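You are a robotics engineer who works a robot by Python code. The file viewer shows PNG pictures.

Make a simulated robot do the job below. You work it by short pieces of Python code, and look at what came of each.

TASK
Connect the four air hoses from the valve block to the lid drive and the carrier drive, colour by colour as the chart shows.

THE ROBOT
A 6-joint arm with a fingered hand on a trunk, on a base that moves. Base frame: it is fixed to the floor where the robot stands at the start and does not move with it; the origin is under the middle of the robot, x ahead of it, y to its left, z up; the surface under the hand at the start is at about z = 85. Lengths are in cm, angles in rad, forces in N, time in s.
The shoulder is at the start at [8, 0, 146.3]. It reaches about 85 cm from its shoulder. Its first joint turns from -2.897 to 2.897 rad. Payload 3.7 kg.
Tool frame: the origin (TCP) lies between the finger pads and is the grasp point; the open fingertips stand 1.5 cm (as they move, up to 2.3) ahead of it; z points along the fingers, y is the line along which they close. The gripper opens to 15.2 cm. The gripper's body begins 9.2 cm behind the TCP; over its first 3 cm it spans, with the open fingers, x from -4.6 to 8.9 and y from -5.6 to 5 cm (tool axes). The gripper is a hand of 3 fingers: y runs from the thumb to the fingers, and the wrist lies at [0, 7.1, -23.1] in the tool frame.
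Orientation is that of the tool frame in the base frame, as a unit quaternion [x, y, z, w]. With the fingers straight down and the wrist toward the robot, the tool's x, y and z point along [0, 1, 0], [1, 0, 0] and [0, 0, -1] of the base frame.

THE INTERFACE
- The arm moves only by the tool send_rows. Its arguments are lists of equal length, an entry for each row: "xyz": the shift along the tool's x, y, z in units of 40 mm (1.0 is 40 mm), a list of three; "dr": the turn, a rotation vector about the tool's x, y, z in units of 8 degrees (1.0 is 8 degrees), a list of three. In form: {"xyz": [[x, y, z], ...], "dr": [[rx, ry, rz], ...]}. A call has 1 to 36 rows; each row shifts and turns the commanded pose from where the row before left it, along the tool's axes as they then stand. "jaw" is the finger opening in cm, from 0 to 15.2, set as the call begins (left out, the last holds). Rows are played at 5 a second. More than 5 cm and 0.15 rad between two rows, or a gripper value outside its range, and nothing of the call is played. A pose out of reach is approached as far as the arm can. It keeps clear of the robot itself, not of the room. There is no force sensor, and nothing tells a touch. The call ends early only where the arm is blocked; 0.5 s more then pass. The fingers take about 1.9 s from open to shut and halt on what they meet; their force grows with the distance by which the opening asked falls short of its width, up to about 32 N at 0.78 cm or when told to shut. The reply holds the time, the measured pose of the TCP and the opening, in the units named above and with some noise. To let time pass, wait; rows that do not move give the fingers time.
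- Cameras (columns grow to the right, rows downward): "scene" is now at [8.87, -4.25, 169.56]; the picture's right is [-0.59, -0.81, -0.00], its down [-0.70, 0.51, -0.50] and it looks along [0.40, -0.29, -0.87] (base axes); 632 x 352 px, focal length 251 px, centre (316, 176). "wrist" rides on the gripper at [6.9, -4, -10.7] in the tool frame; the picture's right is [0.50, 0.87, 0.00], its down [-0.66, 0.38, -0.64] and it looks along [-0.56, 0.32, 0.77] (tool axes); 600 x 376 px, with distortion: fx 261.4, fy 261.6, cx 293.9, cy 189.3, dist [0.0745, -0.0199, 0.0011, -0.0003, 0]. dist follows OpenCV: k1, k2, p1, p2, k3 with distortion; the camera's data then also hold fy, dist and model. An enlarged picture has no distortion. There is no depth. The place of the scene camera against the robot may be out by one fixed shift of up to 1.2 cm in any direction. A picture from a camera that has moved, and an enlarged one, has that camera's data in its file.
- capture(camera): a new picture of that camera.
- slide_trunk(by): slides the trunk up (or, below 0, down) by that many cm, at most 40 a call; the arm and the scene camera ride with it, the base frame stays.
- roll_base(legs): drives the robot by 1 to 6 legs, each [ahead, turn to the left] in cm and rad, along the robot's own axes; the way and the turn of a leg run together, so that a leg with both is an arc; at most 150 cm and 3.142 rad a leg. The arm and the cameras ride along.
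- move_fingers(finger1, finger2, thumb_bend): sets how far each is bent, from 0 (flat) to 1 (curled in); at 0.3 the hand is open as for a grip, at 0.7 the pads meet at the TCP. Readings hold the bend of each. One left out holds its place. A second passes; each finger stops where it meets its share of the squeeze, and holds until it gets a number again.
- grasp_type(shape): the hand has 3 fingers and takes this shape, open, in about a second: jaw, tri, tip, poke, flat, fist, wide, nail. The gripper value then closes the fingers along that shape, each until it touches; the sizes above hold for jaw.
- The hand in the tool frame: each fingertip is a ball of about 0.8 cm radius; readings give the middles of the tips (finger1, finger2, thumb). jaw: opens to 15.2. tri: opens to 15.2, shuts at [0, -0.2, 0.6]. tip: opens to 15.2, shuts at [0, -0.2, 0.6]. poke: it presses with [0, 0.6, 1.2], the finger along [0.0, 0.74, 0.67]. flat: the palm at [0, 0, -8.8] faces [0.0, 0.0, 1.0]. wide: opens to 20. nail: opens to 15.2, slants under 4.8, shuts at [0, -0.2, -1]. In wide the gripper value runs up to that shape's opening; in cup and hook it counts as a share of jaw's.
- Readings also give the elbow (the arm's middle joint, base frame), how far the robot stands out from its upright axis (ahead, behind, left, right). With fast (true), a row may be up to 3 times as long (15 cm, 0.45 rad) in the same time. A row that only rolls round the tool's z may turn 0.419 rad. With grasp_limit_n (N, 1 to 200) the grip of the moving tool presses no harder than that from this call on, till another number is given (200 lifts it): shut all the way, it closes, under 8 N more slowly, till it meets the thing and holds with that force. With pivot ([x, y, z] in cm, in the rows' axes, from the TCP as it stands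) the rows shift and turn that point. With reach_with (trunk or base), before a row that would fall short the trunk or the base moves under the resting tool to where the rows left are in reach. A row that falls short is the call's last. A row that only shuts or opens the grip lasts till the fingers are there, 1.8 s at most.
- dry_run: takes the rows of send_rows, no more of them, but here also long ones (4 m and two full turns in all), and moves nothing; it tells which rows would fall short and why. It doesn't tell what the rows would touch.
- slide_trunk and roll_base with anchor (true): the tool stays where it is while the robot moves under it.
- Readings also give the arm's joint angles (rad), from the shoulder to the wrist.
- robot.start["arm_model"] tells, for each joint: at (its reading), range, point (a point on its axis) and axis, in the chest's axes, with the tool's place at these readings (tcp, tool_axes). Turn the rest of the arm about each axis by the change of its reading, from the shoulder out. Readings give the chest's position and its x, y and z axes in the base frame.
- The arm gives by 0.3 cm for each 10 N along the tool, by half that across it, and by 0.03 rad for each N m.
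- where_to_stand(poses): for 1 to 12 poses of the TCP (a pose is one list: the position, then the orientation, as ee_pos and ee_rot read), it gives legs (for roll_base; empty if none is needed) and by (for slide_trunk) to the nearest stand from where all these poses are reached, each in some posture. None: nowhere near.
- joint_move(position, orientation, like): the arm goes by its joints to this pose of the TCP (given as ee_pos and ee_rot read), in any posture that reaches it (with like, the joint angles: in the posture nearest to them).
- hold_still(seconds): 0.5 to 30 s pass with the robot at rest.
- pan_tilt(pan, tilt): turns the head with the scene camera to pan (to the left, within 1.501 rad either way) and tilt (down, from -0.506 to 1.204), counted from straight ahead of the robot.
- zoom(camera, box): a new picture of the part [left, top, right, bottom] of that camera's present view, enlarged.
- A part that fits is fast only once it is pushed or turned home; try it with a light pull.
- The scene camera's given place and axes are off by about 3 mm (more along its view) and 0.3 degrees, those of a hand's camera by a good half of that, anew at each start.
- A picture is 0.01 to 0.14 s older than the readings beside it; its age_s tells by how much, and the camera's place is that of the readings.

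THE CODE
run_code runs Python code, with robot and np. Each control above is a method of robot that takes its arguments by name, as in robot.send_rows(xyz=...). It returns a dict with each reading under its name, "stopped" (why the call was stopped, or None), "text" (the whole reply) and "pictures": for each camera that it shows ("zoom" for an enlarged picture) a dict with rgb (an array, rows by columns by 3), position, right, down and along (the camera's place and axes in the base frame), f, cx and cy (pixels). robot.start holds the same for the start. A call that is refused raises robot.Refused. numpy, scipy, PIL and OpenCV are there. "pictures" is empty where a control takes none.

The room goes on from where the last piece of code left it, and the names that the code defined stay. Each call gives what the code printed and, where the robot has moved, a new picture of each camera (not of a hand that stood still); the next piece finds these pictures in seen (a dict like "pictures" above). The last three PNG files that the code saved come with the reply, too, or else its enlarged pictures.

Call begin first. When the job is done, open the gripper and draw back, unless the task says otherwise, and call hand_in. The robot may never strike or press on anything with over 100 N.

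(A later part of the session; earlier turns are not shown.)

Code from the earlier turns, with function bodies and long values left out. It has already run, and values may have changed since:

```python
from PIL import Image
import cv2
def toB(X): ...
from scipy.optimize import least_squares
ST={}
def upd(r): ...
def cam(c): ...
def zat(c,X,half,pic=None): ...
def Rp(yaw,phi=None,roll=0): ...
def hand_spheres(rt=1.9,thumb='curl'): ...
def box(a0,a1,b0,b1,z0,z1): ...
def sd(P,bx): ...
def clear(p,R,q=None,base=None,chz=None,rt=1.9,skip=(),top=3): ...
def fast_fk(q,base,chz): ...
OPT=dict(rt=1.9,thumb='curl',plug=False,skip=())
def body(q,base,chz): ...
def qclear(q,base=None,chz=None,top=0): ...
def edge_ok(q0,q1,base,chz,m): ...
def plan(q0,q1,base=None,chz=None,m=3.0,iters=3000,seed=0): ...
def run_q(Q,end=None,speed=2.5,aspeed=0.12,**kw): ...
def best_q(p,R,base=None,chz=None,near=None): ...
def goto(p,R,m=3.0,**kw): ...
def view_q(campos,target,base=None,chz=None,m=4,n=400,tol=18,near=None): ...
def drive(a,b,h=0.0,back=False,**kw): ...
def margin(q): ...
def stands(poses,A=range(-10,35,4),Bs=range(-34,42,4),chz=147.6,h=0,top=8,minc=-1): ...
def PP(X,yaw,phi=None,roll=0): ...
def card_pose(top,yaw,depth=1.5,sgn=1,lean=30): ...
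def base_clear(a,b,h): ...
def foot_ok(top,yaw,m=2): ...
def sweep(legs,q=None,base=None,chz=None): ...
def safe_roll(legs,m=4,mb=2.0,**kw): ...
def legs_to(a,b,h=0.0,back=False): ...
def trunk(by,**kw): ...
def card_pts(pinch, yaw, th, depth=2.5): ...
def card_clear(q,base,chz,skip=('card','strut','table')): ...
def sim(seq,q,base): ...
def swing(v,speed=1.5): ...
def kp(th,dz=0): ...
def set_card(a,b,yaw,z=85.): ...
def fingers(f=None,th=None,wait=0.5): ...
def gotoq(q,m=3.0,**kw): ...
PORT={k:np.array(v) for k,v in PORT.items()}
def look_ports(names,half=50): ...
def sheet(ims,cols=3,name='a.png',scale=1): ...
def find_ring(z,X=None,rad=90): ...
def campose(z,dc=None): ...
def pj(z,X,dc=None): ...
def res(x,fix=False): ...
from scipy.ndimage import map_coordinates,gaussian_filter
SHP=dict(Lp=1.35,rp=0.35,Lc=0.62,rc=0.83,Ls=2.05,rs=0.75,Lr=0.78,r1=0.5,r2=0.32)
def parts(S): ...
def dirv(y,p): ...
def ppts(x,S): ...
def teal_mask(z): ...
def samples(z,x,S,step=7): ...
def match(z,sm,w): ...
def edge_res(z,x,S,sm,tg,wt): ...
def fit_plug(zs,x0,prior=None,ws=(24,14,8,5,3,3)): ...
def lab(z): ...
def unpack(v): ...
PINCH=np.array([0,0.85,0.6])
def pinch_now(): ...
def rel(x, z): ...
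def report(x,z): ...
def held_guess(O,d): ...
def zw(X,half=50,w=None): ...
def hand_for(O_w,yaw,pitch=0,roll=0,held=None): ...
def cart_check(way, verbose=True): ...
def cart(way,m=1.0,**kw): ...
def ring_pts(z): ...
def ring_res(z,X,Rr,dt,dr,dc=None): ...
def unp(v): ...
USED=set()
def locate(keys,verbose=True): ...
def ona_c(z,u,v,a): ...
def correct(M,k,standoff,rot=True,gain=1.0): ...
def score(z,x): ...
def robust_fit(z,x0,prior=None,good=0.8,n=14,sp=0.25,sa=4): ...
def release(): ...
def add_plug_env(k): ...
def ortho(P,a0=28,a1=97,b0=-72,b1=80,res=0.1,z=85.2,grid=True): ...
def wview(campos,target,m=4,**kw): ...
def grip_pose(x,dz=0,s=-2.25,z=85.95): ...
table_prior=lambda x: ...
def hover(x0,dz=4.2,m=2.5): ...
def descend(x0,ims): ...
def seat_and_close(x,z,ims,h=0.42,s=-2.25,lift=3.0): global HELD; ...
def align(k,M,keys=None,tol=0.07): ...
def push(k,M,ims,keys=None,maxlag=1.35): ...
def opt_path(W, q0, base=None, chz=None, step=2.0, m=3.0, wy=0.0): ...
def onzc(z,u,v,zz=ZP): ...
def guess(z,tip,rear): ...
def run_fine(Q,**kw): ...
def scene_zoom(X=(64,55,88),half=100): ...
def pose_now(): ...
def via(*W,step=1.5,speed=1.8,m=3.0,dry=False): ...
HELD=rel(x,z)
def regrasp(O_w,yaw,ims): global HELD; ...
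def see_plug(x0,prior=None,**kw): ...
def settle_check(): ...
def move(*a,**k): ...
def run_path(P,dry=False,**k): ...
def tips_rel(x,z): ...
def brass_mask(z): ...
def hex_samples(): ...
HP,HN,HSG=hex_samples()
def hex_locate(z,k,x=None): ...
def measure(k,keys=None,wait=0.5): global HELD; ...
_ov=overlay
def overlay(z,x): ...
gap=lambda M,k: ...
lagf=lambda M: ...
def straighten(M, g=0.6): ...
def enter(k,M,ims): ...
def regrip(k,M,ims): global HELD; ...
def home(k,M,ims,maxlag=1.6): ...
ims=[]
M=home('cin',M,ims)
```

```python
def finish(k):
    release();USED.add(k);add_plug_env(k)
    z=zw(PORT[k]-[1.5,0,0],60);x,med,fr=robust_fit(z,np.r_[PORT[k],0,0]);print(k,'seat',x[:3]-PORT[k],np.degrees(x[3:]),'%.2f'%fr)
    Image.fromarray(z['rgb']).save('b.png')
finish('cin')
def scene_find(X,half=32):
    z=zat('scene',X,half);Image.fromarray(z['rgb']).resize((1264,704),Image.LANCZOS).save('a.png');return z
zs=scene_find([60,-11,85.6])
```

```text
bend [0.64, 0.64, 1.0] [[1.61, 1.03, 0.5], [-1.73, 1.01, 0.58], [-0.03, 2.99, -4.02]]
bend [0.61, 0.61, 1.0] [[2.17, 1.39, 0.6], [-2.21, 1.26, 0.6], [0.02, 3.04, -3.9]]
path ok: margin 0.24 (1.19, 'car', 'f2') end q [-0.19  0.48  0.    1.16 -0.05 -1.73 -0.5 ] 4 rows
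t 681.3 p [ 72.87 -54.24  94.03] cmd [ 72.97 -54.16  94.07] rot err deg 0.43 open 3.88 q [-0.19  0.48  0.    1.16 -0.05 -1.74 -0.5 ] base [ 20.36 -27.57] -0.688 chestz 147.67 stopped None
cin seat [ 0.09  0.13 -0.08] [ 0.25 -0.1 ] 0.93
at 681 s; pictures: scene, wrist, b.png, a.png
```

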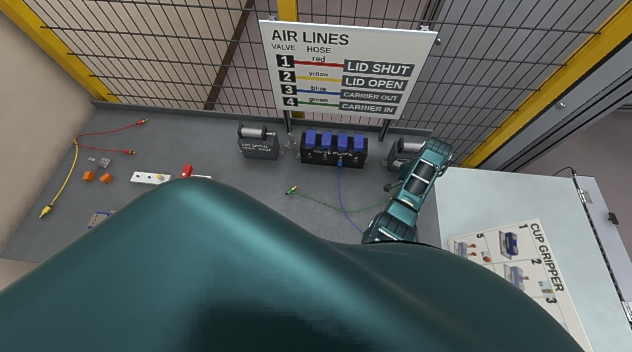

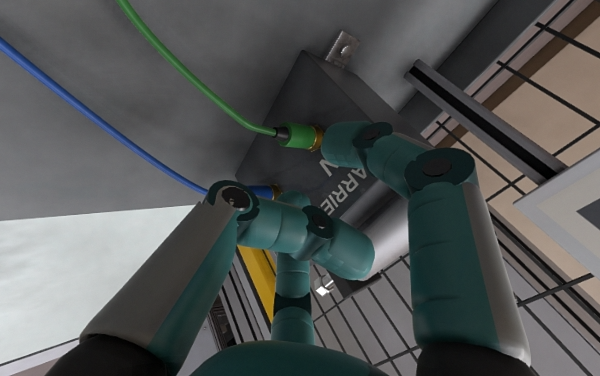

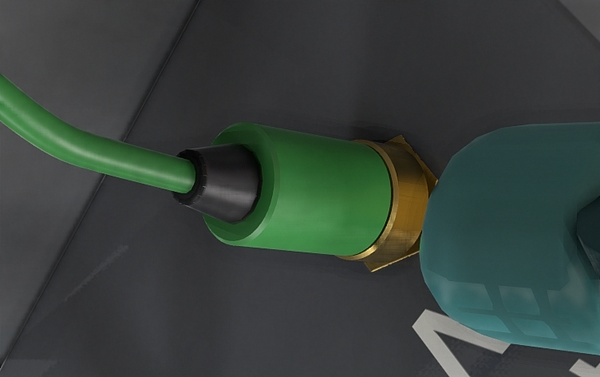

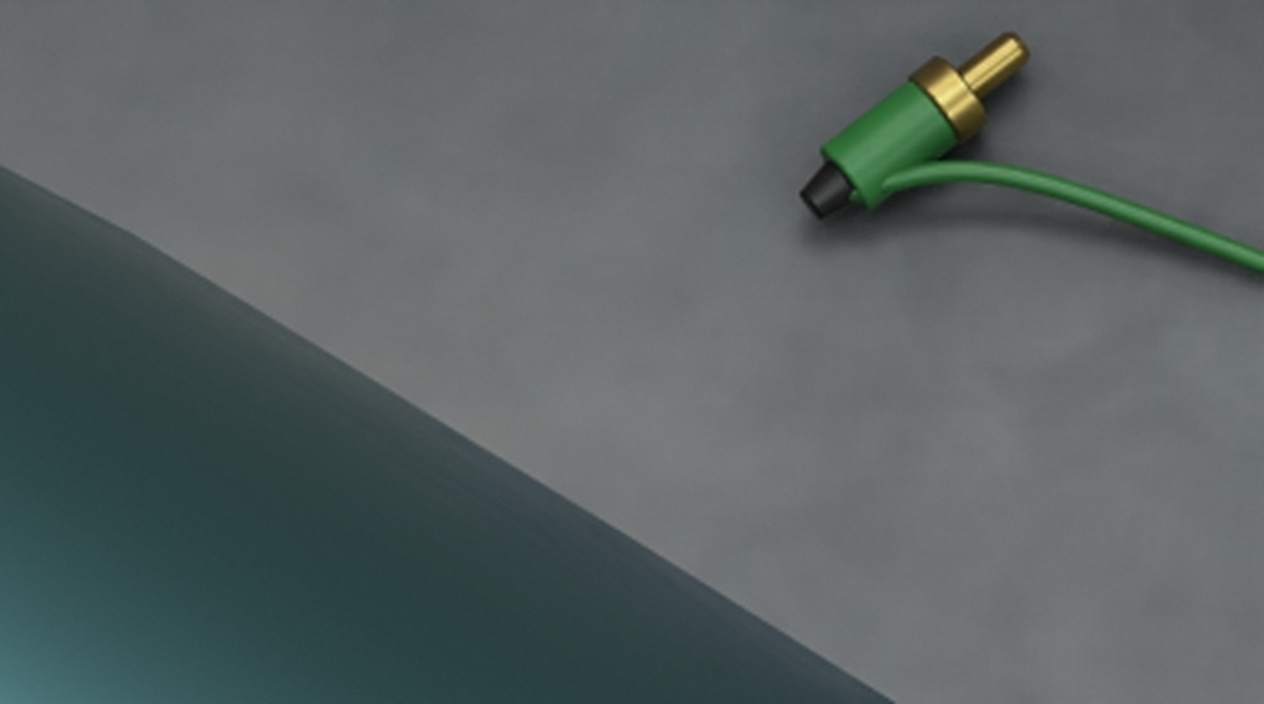

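```python
xg=guess(zs,(1022/2,42/2),(812/2,208/2));print(xg[:3],np.degrees(xg[3]))
w=hover(xg,5.0,m=3)
z=zw(xg[:3]-dirv(xg[3],0)*1.5,70,w);Image.fromarray(z['rgb']).resize((1200,752),Image.LANCZOS).save('a.png')
```

```text
len 5.077085027219657
[ 66.13 -16.24  85.6 ] -41.52684353996767
t 692.7 p [ 63.37 -13.98  91.07] cmd [ 63.67 -14.06  91.04] rot err deg 0.17 open 3.88 q [-1.28  0.3   0.    1.34  0.17 -1.69  1.34] base [ 20.36 -27.57] -0.688 chestz 147.66 stopped None
at 693 s; pictures: scene, wrist, a.png
```

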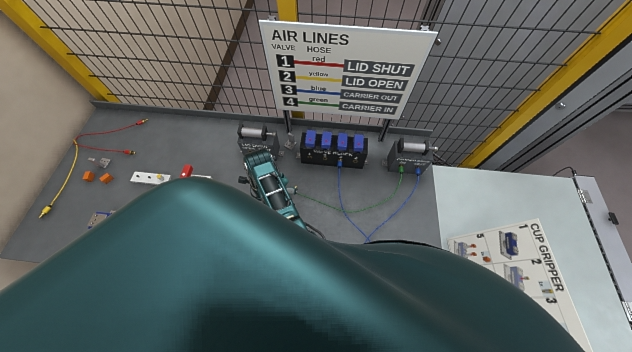

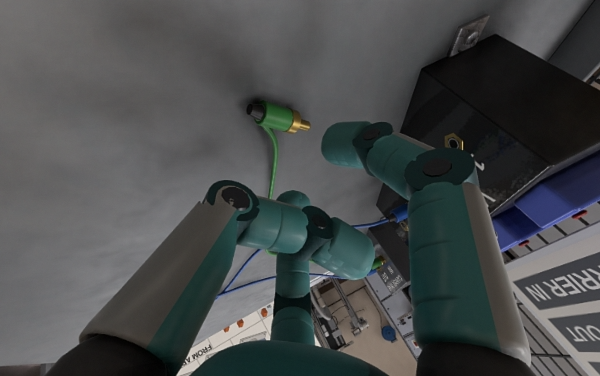

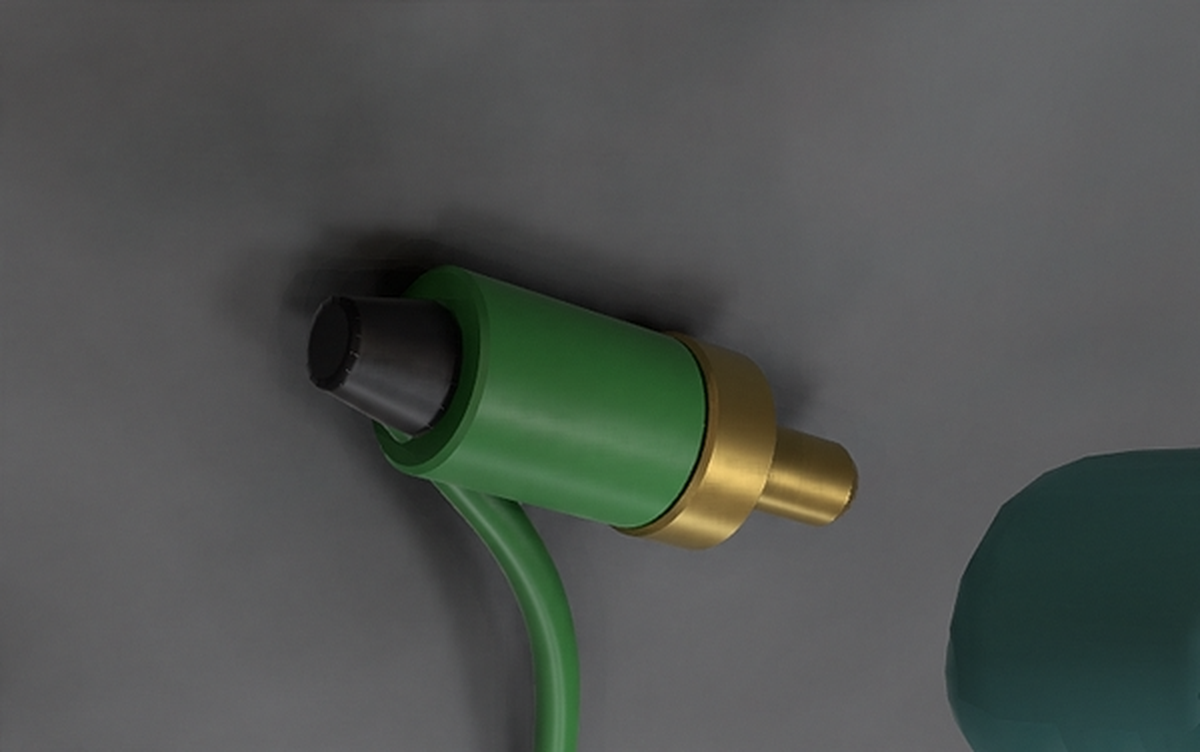

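```python
xg=guess(z,(845/2,487/2),(330/2,343/2));print(xg[:3],np.degrees(xg[3]))
ims=[]
x,z=see_plug(xg,table_prior);ims.append(overlay(z,x))
cart([grip_pose(x,2.5,s=-1.7)],m=-1)
for dz in (1.0,0.4):
    move(*grip_pose(x,dz,s=-1.7),step=0.6,quiet=True)
    x,z=see_plug(x,table_prior);ims.append(overlay(z,x))
sheet(ims,3)
```

```text
len 5.199815383078954
[ 65.85 -16.22  85.6 ] -43.17668986226824
fit med 0.42 score 0.96 plug [ 65.8  -16.15  85.66] yaw,pitch [-43.01   1.32] | grip at s=-1.89 axis off (tool) [-0.1  -2.65  4.83] lean 28.7 side -1.7
path ok: margin 0.34 (2.98, 'table', 'f1') end q [-1.27  0.33  0.    1.21  0.17 -1.58  1.33] 3 rows
t 694.4 p [ 63.74 -14.37  88.53] cmd [ 63.8  -14.28  88.54] rot err deg 0.33 open 3.87 q [-1.27  0.33  0.    1.21  0.17 -1.59  1.33] base [ 20.36 -27.57] -0.688 chestz 147.66 stopped None
fit med 0.47 score 0.96 plug [ 65.62 -16.03  85.71] yaw,pitch [-43.38   1.22] | grip at s=-1.50 axis off (tool) [ 0.13 -0.67  1.22] lean 28.7 side -0.2
fit med 0.45 score 0.98 plug [ 65.74 -16.01  85.71] yaw,pitch [-43.1    1.22] | grip at s=-1.76 axis off (tool) [ 0.16 -0.39  0.72] lean 28.6 side 0.4
at 697 s; pictures: scene, wrist, a.png
```

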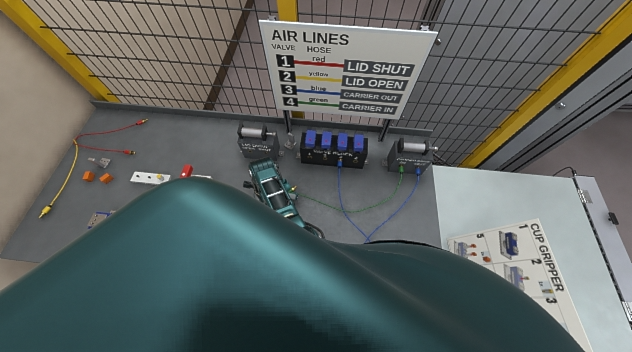

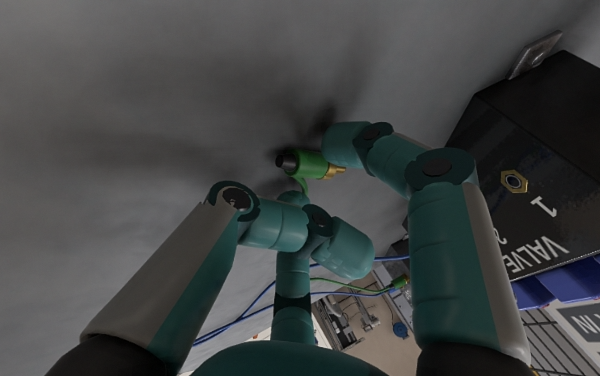

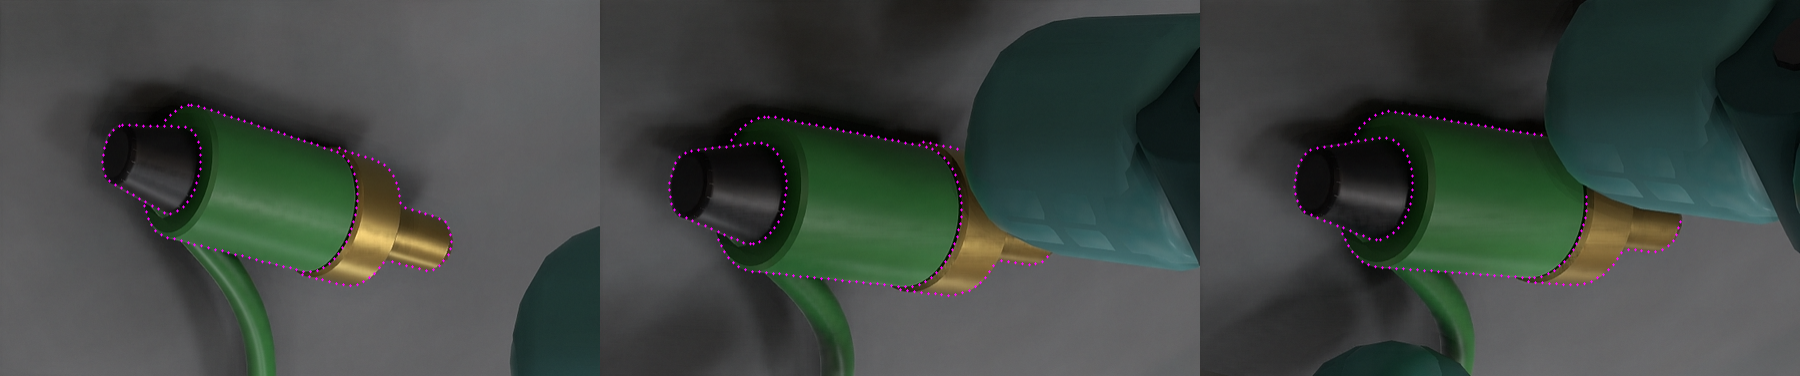

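```python
ims=[];x,z=seat_and_close(x,z,ims,s=-1.7);sheet(ims,2,scale=1.3)
```

```text
fit med 0.44 score 0.97 plug [ 65.67 -16.02  85.61] yaw,pitch [-43.62   1.04] | grip at s=-1.66 axis off (tool) [ 0.02 -0.25  0.45] lean 28.7 side 0.1
bend [0.66, 0.64, 1.0] [[1.55, 0.83, 0.68], [-1.7, 1.0, 0.77], [0.01, 2.93, -4.05]]
bend [0.67, 0.64, 1.0] [[1.11, 0.74, 0.71], [-1.54, 0.91, 0.81], [0.01, 3.0, -3.96]]
fit med 0.46 score 0.96 plug [ 65.64 -15.74  85.56] yaw,pitch [-33.78   0.95] | grip at s=-1.43 axis off (tool) [-0.13 -0.35  0.68] lean 29.0 side 10.0
fit med 0.46 score 0.53 plug [ 66.15 -23.11  83.11] yaw,pitch [-39.66   3.22] | grip at s=-6.16 axis off (tool) [-5.1  -2.56  5.92] lean 26.5 side 4.0
Traceback (most recent call last):
  File "code118", line 2, in <module>
    ims=[];x,z=seat_and_close(x,z,ims,s=-1.7);sheet(ims,2,scale=1.3)
               ~~~~~~~~~~~~~~^^^^^^^^^^^^^^^^
  File "code81", line 18, in seat_and_close
    x,z=see_plug(held_guess(*HELD),wait=1.0);HELD=rel(x,z);ims.append(overlay(z,x));print(ST['r']['fingertips'])
        ~~~~~~~~^^^^^^^^^^^^^^^^^^^^^^^^^^^^
  File "code106", line 7, in see_plug
    Image.fromarray(overlay(z,x)).save('bad.png');raise RuntimeError('bad fit')
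                                                  ^^^^^^^^^^^^^^^^^^^^^^^^^^^^^
RuntimeError: bad fit
at 705 s; pictures: scene, wrist, bad.png
```

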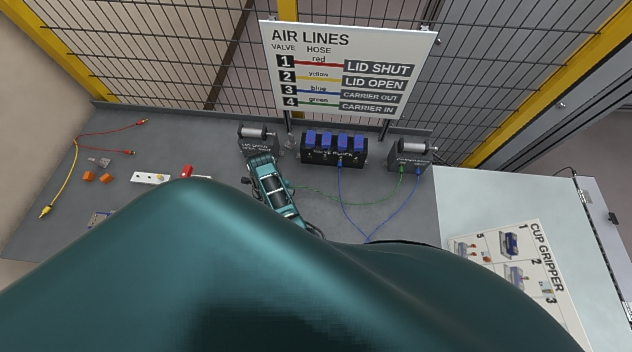

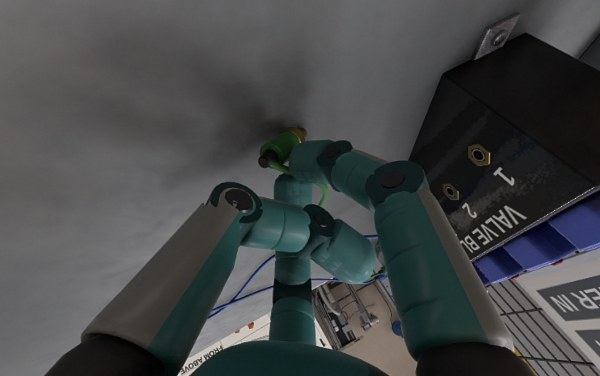

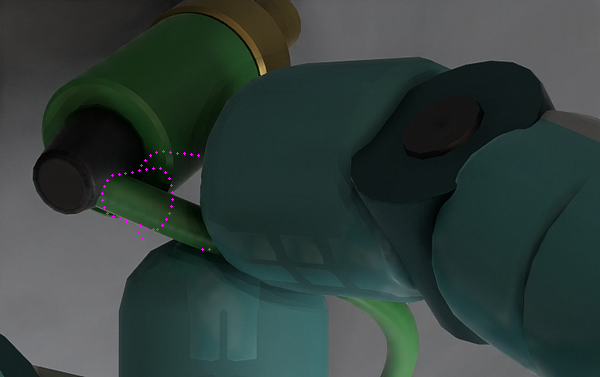

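```python
z=zw(pinch_now()+[0,0,-1],60);best=None
for yaw in (-40,0,40,80):
    for pit in (-60,-30):
        rear=ST['p']+ST['R']@np.array([0.3,-0.8,0.6]);d=dirv(np.radians(yaw),np.radians(pit))
        o,Rc=campose(z);rr=Rc@np.array([0,0,1.])
        x0=np.r_[rear+d*3.6,np.radians(yaw),np.radians(pit)]
        x,med,fr=robust_fit(z,x0,n=3)
        if best is None or fr>best[0]: best=(fr,x)
fr,x=best;print(fr,x[:3],np.degrees(x[3:]),'rear',x[:3]-3.6*dirv(*x[3:]),'tip',x[:3]+1.4*dirv(*x[3:]),'pinch',pinch_now(),ST['r']['fingertips']);sheet([overlay(z,x)],1,scale=1.5)
```

```text
0.47303079253410624 [ 66.   -13.43  85.62] [ 44.17 -21.61] rear [ 63.6  -15.76  86.95] tip [ 66.93 -12.52  85.11] pinch [ 64.38 -14.93  89.05] [[0.56, 0.35, 0.54], [-0.88, 0.51, 0.46], [0.01, 2.96, -4.03]]
at 705 s; pictures: a.png
```

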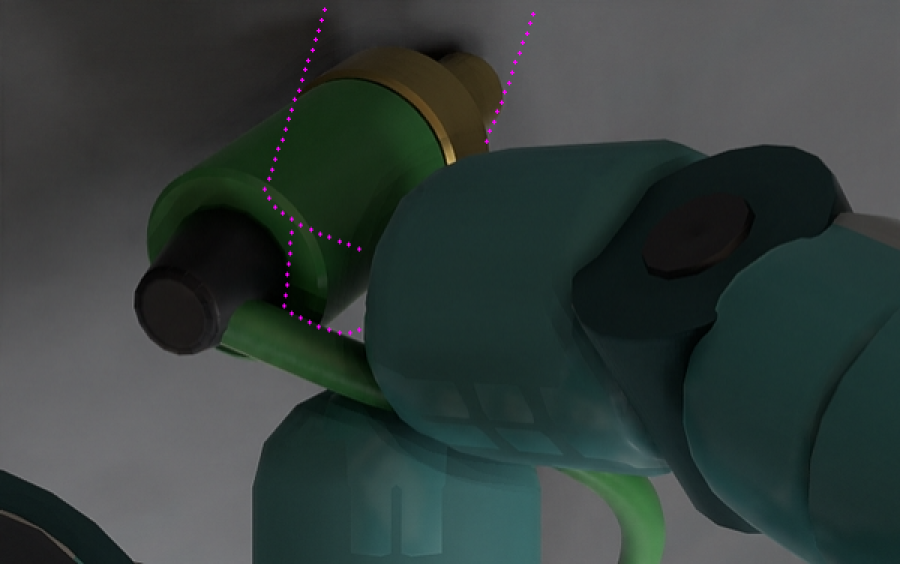

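```python
move(ST['cp']+[0,0,3],step=0.6);upd(robot.hold_still(seconds=1.5))
z=zw(pinch_now()+[0,0,-1],80);sheet([z['rgb']],1,scale=1.5)
```

```text
t 706.0 p [ 63.65 -14.24  92.18] cmd [ 63.79 -14.09  92.08] rot err deg 0.48 open 3.65 q [-1.27  0.32  0.    1.36  0.17 -1.72  1.37] base [ 20.36 -27.57] -0.688 chestz 147.73 stopped None
at 708 s; pictures: scene, wrist, a.png
```

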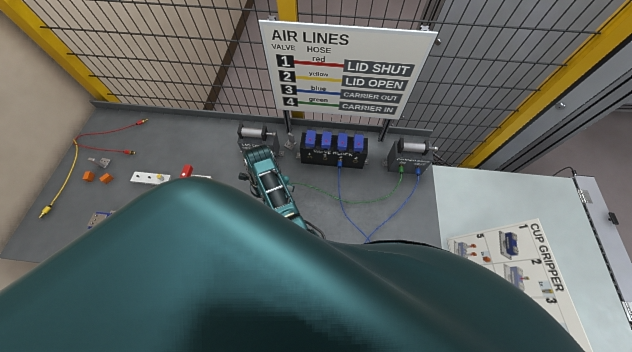

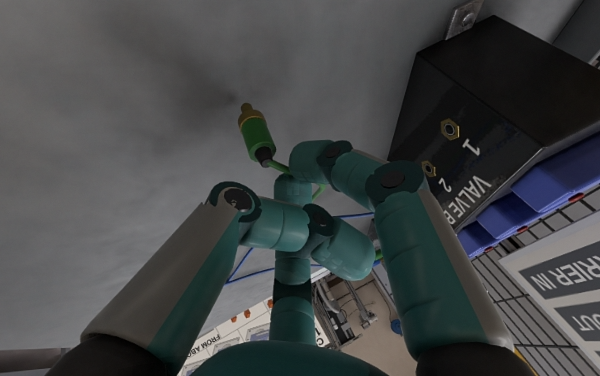

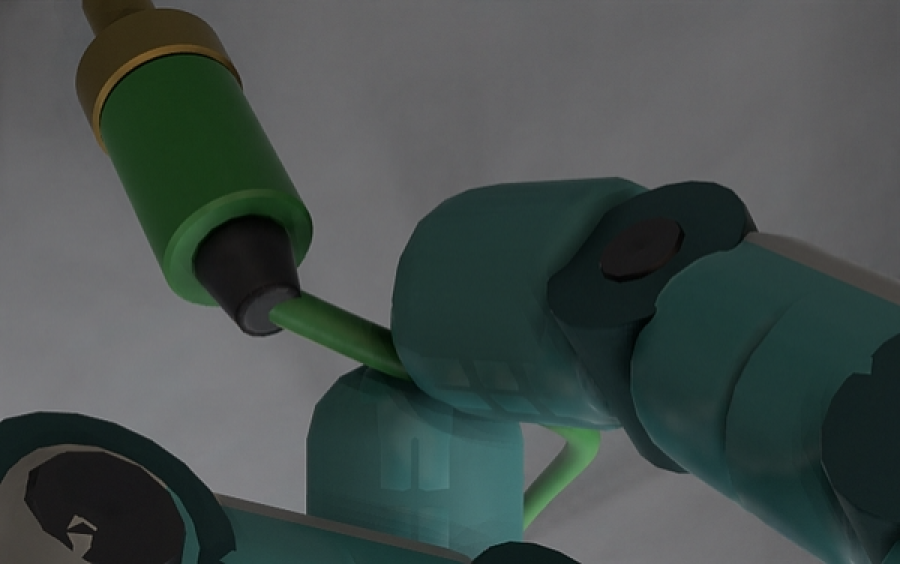

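```python
f_=dirv(np.radians(-43),0);p0=ST['cp'].copy();R0=ST['cR'].copy()
cart([(p0+f_*0.5+[0,0,-1.6],R0),(p0+f_*2.6+[0,0,-2.8],R0),(p0+f_*4.3+[0,0,-4.6],R0),(p0+f_*5.0+[0,0,-5.6],R0)],m=0.2)
z1=zw(pinch_now()+[0,0,-1],80)
fingers(0.615,wait=1);OPT.update(rt=2.6,plug=False)
move(ST['cp']+[0,0,4.5],step=1);upd(robot.hold_still(seconds=3))
w=cam('wrist');sheet([z1['rgb'],w['rgb']],2,scale=1.3)
```

```text
path ok: margin 0.29 (0.64, 'table', 'plug') end q [-1.15  0.4   0.    1.01  0.17 -1.47  1.2 ] 8 rows
t 713.5 p [ 67.42 -17.53  86.52] cmd [ 67.45 -17.5   86.48] rot err deg 0.62 open 3.85 q [-1.16  0.41  0.    1.01  0.16 -1.48  1.21] base [ 20.36 -27.57] -0.688 chestz 147.73 stopped None
bend [0.61, 0.61, 1.0] [[2.28, 1.31, 0.61], [-2.28, 1.29, 0.63], [0.01, 3.06, -3.98]]
t 717.1 p [ 67.1  -17.59  90.89] cmd [ 67.45 -17.5   90.98] rot err deg 0.48 open 3.83 q [-1.16  0.37  0.    1.24  0.17 -1.67  1.24] base [ 20.36 -27.57] -0.688 chestz 147.73 stopped None
at 720 s; pictures: scene, wrist, a.png
```

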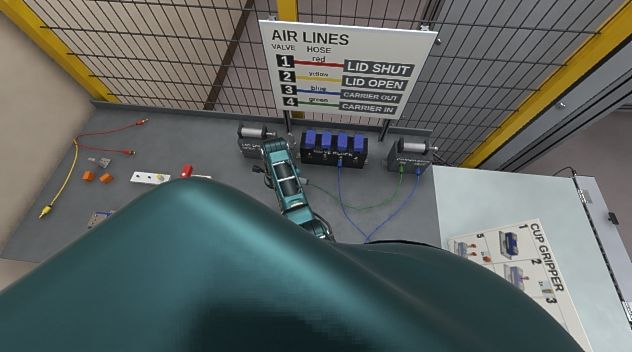

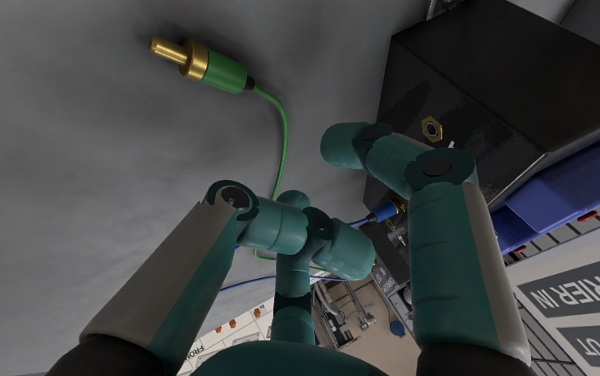

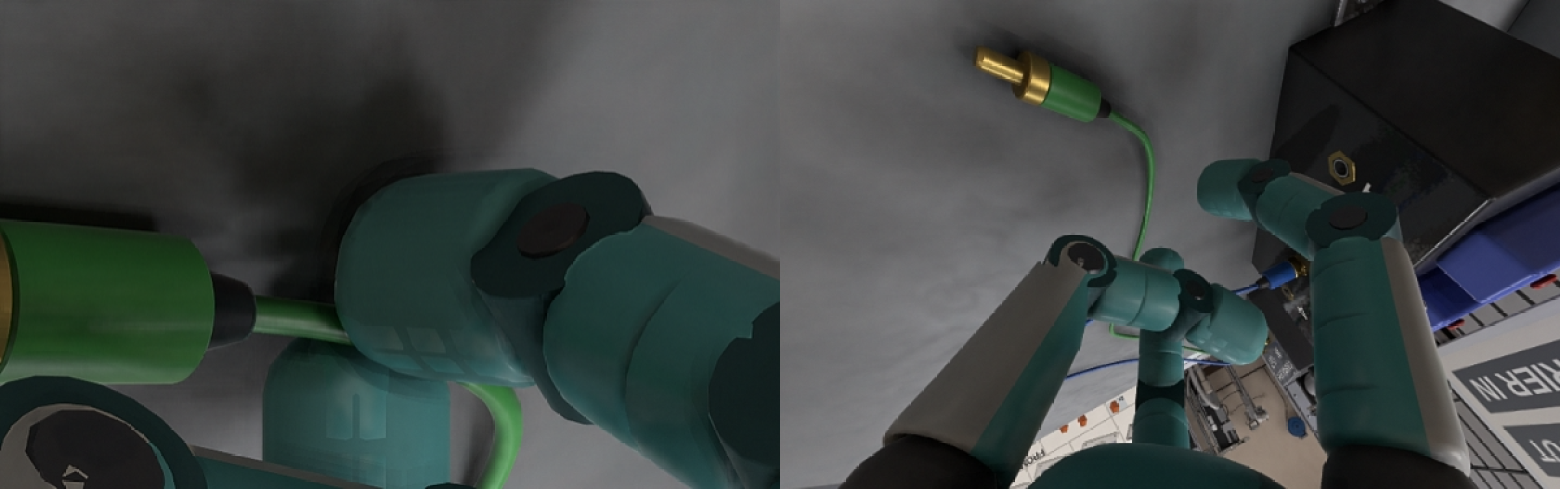

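```python
xg=guess(w,(153,44),(252,84));print(xg[:3],np.degrees(xg[3]))
for dz in (0,4.2):
    q=best_q(*grip_pose(xg,dz));print(q,None if q is None else qclear(q,top=3))
w=hover(xg,4.2,m=2)
ims=[];x,z=descend(xg,ims);x,z=seat_and_close(x,z,ims);sheet(ims,2)
```

```text
len 4.942167111123596
[ 65.18 -13.46  85.6 ] 133.40100160927227
[-0.97  0.69  0.    0.45 -0.18 -1.07 -1.97] [(0.47, 'table', 'f1'), (1.19, 'valve', 'palm'), (1.74, 'valves', 'palm')]
[-0.97  0.57  0.    0.86 -0.16 -1.35 -2.02] [(1.89, 'valves', 'palm'), (1.94, 'valve', 'palm'), (4.67, 'table', 'f1')]
t 726.2 p [ 67.35 -15.86  90.43] cmd [ 67.44 -15.85  90.24] rot err deg 0.41 open 3.83 q [-0.96  0.57  0.    0.87 -0.15 -1.36 -2.02] base [ 20.36 -27.57] -0.688 chestz 147.73 stopped None
fit med 0.27 score 0.96 plug [ 65.03 -13.07  85.48] yaw,pitch [132.37   1.8 ] | grip at s=-2.23 axis off (tool) [-0.4  -2.27  4.17] lean 28.5 side -1.0
path ok: margin 0.31 (1.7, 'valve', 'palm') end q [-0.97  0.59  0.    0.76 -0.16 -1.27 -1.98] 3 rows
t 728.0 p [ 67.13 -15.58  88.69] cmd [ 67.25 -15.5   88.54] rot err deg 0.44 open 3.84 q [-0.97  0.59  0.    0.77 -0.16 -1.28 -1.99] base [ 20.36 -27.57] -0.688 chestz 147.73 stopped None
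fit med 0.45 score 0.95 plug [ 65.12 -13.11  85.58] yaw,pitch [132.23   1.76] | grip at s=-2.04 axis off (tool) [-0.35 -0.57  1.04] lean 28.7 side -0.1
fit med 0.49 score 0.95 plug [ 65.07 -13.11  85.57] yaw,pitch [132.18   1.68] | grip at s=-2.27 axis off (tool) [ 0.04 -0.17  0.32] lean 28.8 side -0.2
bend [0.66, 0.67, 1.0] [[1.46, 0.85, 0.42], [-1.35, 0.76, 0.4], [0.01, 3.06, -3.98]]
bend [0.66, 0.67, 1.0] [[1.34, 0.8, 0.78], [-1.23, 0.7, 0.73], [0.01, 3.06, -3.98]]
fit med 0.45 score 0.87 plug [ 65.58 -13.19  85.55] yaw,pitch [128.54   1.61] | grip at s=-1.99 axis off (tool) [-0.06 -0.35  0.63] lean 29.0 side -3.8
fit med 0.44 score 0.94 plug [ 65.27 -13.15  88.16] yaw,pitch [133.57   2.  ] | grip at s=-1.99 axis off (tool) [-0.15 -0.39  0.73] lean 28.3 side 1.1
[[1.17, 0.66, 0.71], [-1.28, 0.8, 0.73], [0.01, 3.06, -3.98]]
at 737 s; pictures: scene, wrist, a.png
```

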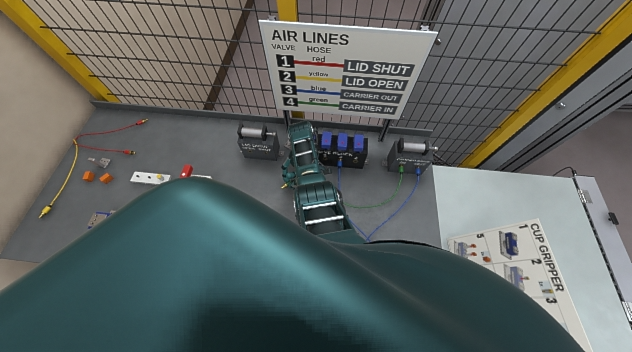

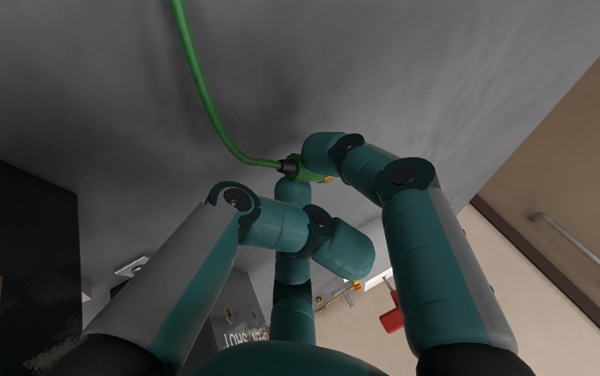

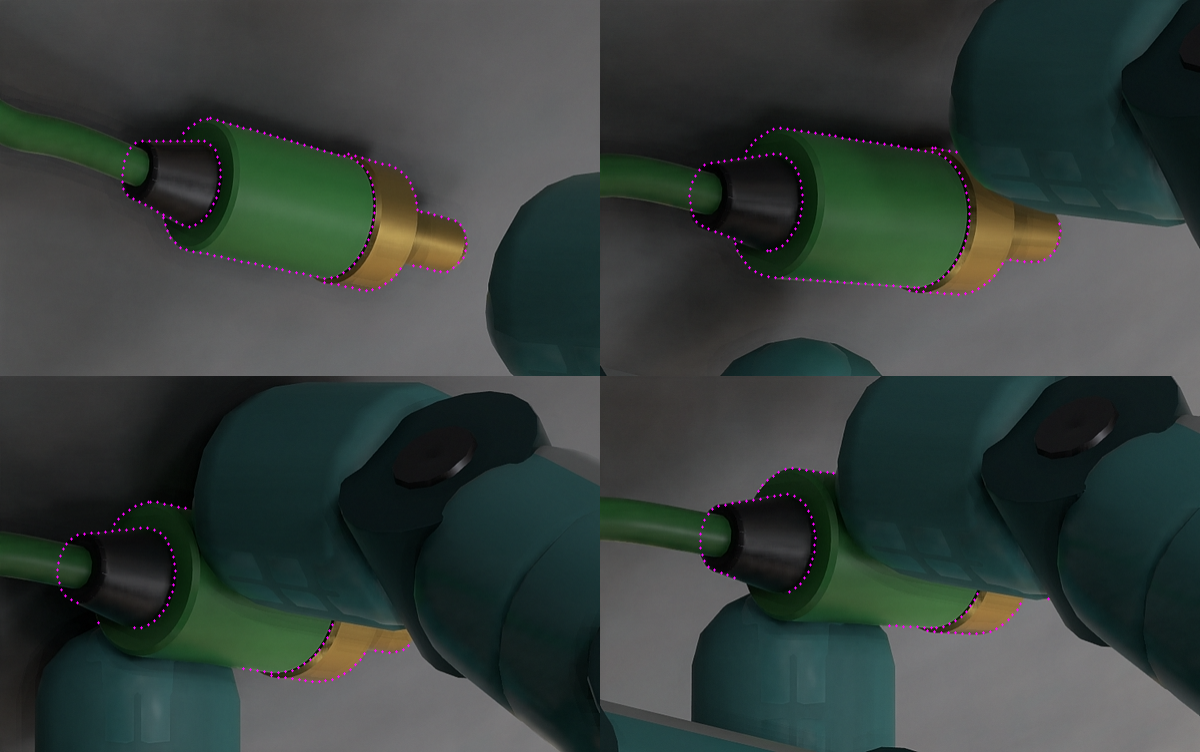

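```python
cart([hand_for([64,-15,92.5],90,2),hand_for([65,-25,93],40,4),hand_for([67,-35,92.5],10,3),hand_for([73.5,-37.68,90.3],0)])
M=measure('v4');M=align('v4',M);ims=[overlay(M['z'],M['x'])]
M=enter('v4',M,ims);M=regrip('v4',M,ims);sheet(ims,3)
```

```text
path ok: margin 0.01 (1.34, 'p_v3', 'f1') end q [-0.57  0.3   0.    1.36 -0.02 -1.86 -0.1 ] 34 rows
t 744.4 p [ 70.36 -37.51  91.3 ] cmd [ 70.47 -37.5   91.25] rot err deg 0.39 open 3.86 q [-0.57  0.3   0.    1.36 -0.02 -1.87 -0.11] base [ 20.36 -27.57] -0.688 chestz 147.7 stopped None
no rings

  fit 0.93 tip-port [-2.21 -0.12  0.01] gap 3.61 yaw,pitch [2.11 0.31] | s -1.98 off 0.87 lean 27.8 side 3.0 lag [-0.01 -0.21  0.04]
no rings
hex not seen 
  fit 0.94 tip-port [-1.38  0.15  0.03] gap 2.78 yaw,pitch [-0.39  0.03] | s -1.99 off 0.88 lean 27.7 side 3.0 lag [-0.1  -0.02  0.08]
no rings
hex not seen 
  fit 0.95 tip-port [-0.47 -0.08 -0.01] gap 1.87 yaw,pitch [-0.01 -0.06] | s -1.98 off 0.87 lean 27.8 side 2.9 lag [-0.15 -0.11  0.07]
no rings
hex not seen 
  fit 0.92 tip-port [-0.2   0.04 -0.03] gap 1.60 yaw,pitch [ 0.   -0.25] | s -1.95 off 0.85 lean 28.0 side 2.9 lag [-0.02 -0.09  0.02]
no rings
hex n=14 dt [-0.01 -0.05 -0.01] res 0.027 
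  fit 0.95 tip-port [0.14 0.09 0.07] gap 1.26 yaw,pitch [0.26 1.17] | s -1.93 off 0.84 lean 26.5 side 3.1 lag [-0.18 -0.03  0.02]
no rings
hex n=13 dt [-0.01  0.   -0.06] res 0.025 
  fit 0.92 tip-port [0.48 0.01 0.  ] gap 0.93 yaw,pitch [-0.49 -0.23] | s -1.87 off 0.83 lean 27.7 side 2.4 lag [-0.26 -0.06 -0.  ]
no rings
hex n=12 dt [0.04 0.04 0.  ] res 0.020 
  fit 0.94 tip-port [ 0.88 -0.02 -0.04] gap 0.52 yaw,pitch [0.09 0.48] | s -1.84 off 0.83 lean 27.1 side 3.0 lag [-0.22 -0.12 -0.09]
bend [0.64, 0.64, 1.0] [[1.72, 0.98, 0.57], [-1.71, 1.0, 0.62], [0.01, 3.06, -3.98]]
no rings
hex n=28 dt [-0.01 -0.06 -0.02] res 0.027 
  fit 0.88 tip-port [ 0.86 -0.01 -0.01] gap 0.54 yaw,pitch [-0.93  0.92] | s -1.68 off 0.91 lean 26.9 side 1.9 lag [0.04 0.   0.01]
fit med 0.50 score 0.87 plug [ 76.52 -37.61  90.38] yaw,pitch [-0.22  1.33] | grip at s=-2.18 axis off (tool) [ 0.09 -0.03  0.05] lean 28.4 side -0.4
bend [0.66, 0.67, 1.0] [[1.32, 0.81, 0.75], [-1.14, 0.71, 0.66], [0.01, 3.06, -3.98]]
no rings
hex n=17 dt [-0.01 -0.   -0.08] res 0.023 
  fit 0.90 tip-port [0.8  0.04 0.03] gap 0.60 yaw,pitch [1.16 2.69] | s -2.11 off 0.15 lean 27.0 side 0.9 lag [ 0.02 -0.04  0.04]
[[1.32, 0.81, 0.75], [-1.14, 0.71, 0.66], [0.01, 3.06, -3.98]]
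at 759 s; pictures: scene, wrist, a.png
```

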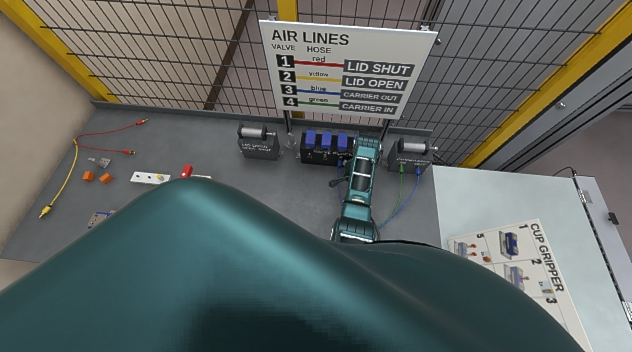

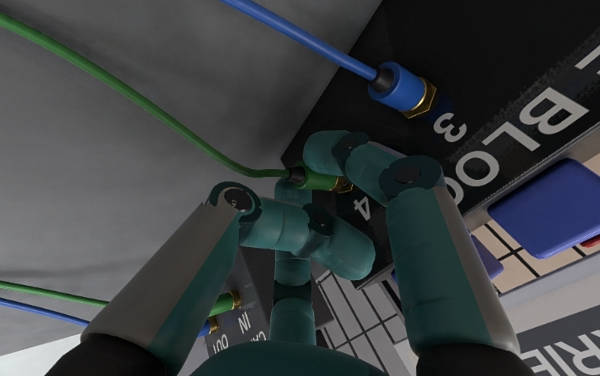

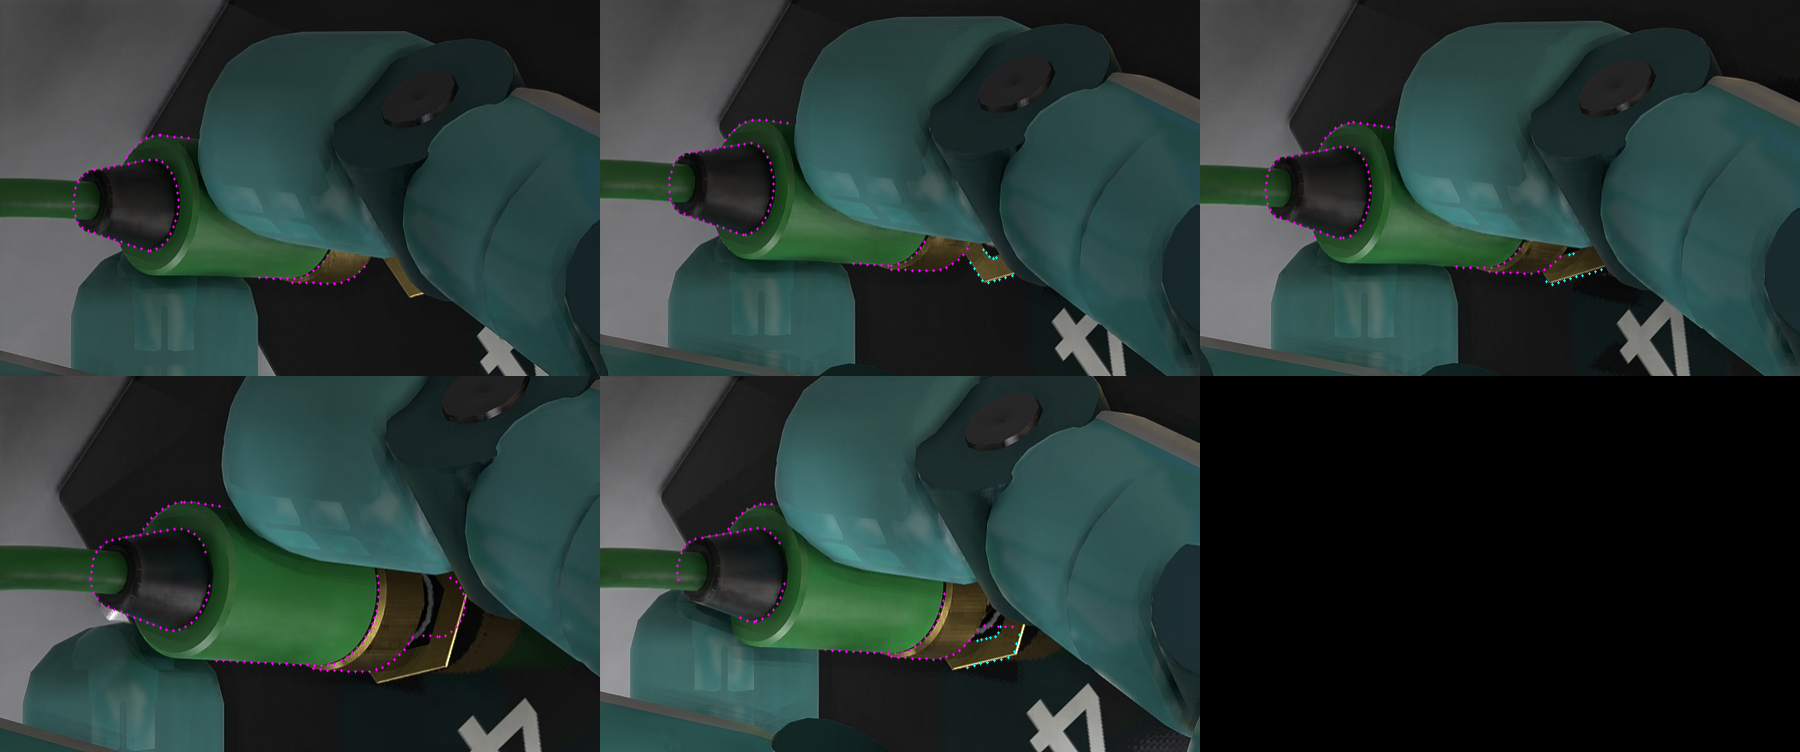

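```python
ims=[];M=home('v4',M,ims);sheet(ims,2)
```

```text
no rings
hex n=18 dt [ 0.06 -0.02  0.11] res 0.019 
  fit 0.90 tip-port [0.83 0.02 0.01] gap 0.57 yaw,pitch [-0.09  1.9 ] | s -2.12 off 0.18 lean 27.7 side -0.2 lag [ 0.03 -0.03 -0.03]
no rings
hex n=20 dt [ 0.04  0.06 -0.02] res 0.019 
  fit 0.85 tip-port [0.81 0.01 0.02] gap 0.59 yaw,pitch [-0.84  1.13] | s -2.07 off 0.18 lean 28.6 side -0.9 lag [-0.19  0.01 -0.02]
no rings
hex n=19 dt [0.06 0.01 0.09] res 0.019 
  fit 0.86 tip-port [0.82 0.02 0.02] gap 0.59 yaw,pitch [-0.3   0.46] | s -2.03 off 0.16 lean 28.9 side -0.6 lag [-0.39 -0.01 -0.02]
no rings
hex n=20 dt [-0.01  0.03 -0.09] res 0.019 
  fit 0.86 tip-port [0.84 0.04 0.04] gap 0.56 yaw,pitch [-0.28  0.72] | s -2.02 off 0.17 lean 28.7 side -0.5 lag [-0.6   0.02 -0.02]
no rings
hex n=18 dt [-0.02 -0.02 -0.03] res 0.020 
  fit 0.88 tip-port [ 0.97  0.02 -0.01] gap 0.43 yaw,pitch [-0.65  0.82] | s -1.99 off 0.16 lean 28.4 side -0.9 lag [-0.69  0.01 -0.1 ]
no rings
hex n=14 dt [0.08 0.09 0.05] res 0.013 
  fit 0.87 tip-port [ 1.38  0.02 -0.02] gap 0.02 yaw,pitch [-0.2   0.48] | s -2.02 off 0.17 lean 28.8 side -0.5 lag [-0.56  0.02 -0.11]
no rings
hex not seen 
  fit 0.86 tip-port [1.45 0.06 0.07] gap -0.05 yaw,pitch [-0.32  0.63] | s -1.99 off 0.15 lean 28.6 side -0.6 lag [-0.66  0.06 -0.04]
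no rings
hex not seen 
  fit 0.82 tip-port [1.38 0.04 0.07] gap 0.02 yaw,pitch [0.32 0.64] | s -2.11 off 0.23 lean 29.0 side 0.1 lag [-0.15  0.01  0.05]
no rings
hex not seen 
  fit 0.82 tip-port [ 1.44 -0.08  0.04] gap -0.04 yaw,pitch [-0.38 -0.35] | s -2.19 off 0.23 lean 30.2 side -0.6 lag [ 0.24 -0.08  0.08]
PULL TEST True gap -0.04 pull lag 0.24
at 769 s; pictures: scene, wrist, a.png
```

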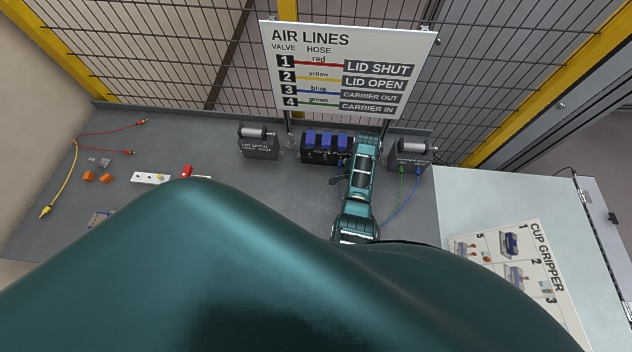

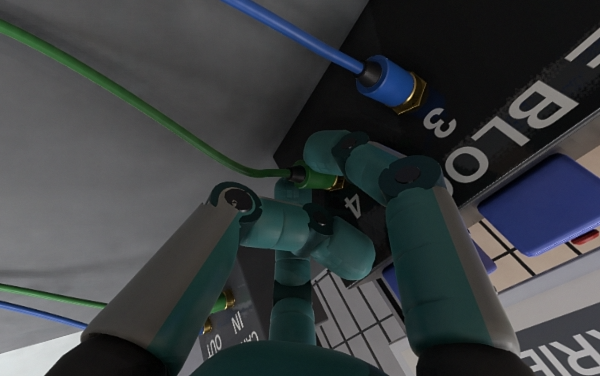

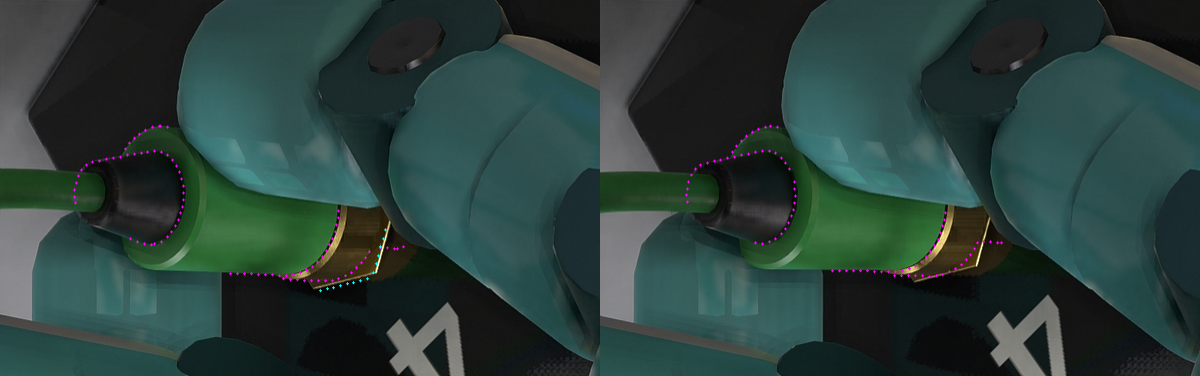

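```python
finish('v4')
import inspect
print(USED, toB(ST['p']) if isinstance(ST,dict) else None)
```

```text
bend [0.64, 0.64, 1.0] [[1.65, 1.04, 0.64], [-1.68, 1.02, 0.55], [0.01, 3.06, -3.98]]
bend [0.61, 0.61, 1.0] [[2.17, 1.37, 0.64], [-2.21, 1.27, 0.59], [0.01, 3.06, -3.98]]
path ok: margin 0.12 (1.24, 'valve', 'f1') end q [-0.56  0.31  0.    1.43 -0.01 -1.84 -0.13] 4 rows
t 773.6 p [ 72.71 -37.63  93.98] cmd [ 72.92 -37.61  94.01] rot err deg 0.65 open 3.91 q [-0.56  0.3   0.    1.44 -0.02 -1.85 -0.13] base [ 20.36 -27.57] -0.688 chestz 147.64 stopped None
v4 seat [-0.03 -0.08 -0.04] [ 0.28 -1.1 ] 0.90
{'cout', 'cin', 'v3', 'v4'} [78.63 22.82 93.98]
at 774 s; pictures: scene, wrist, b.png
```

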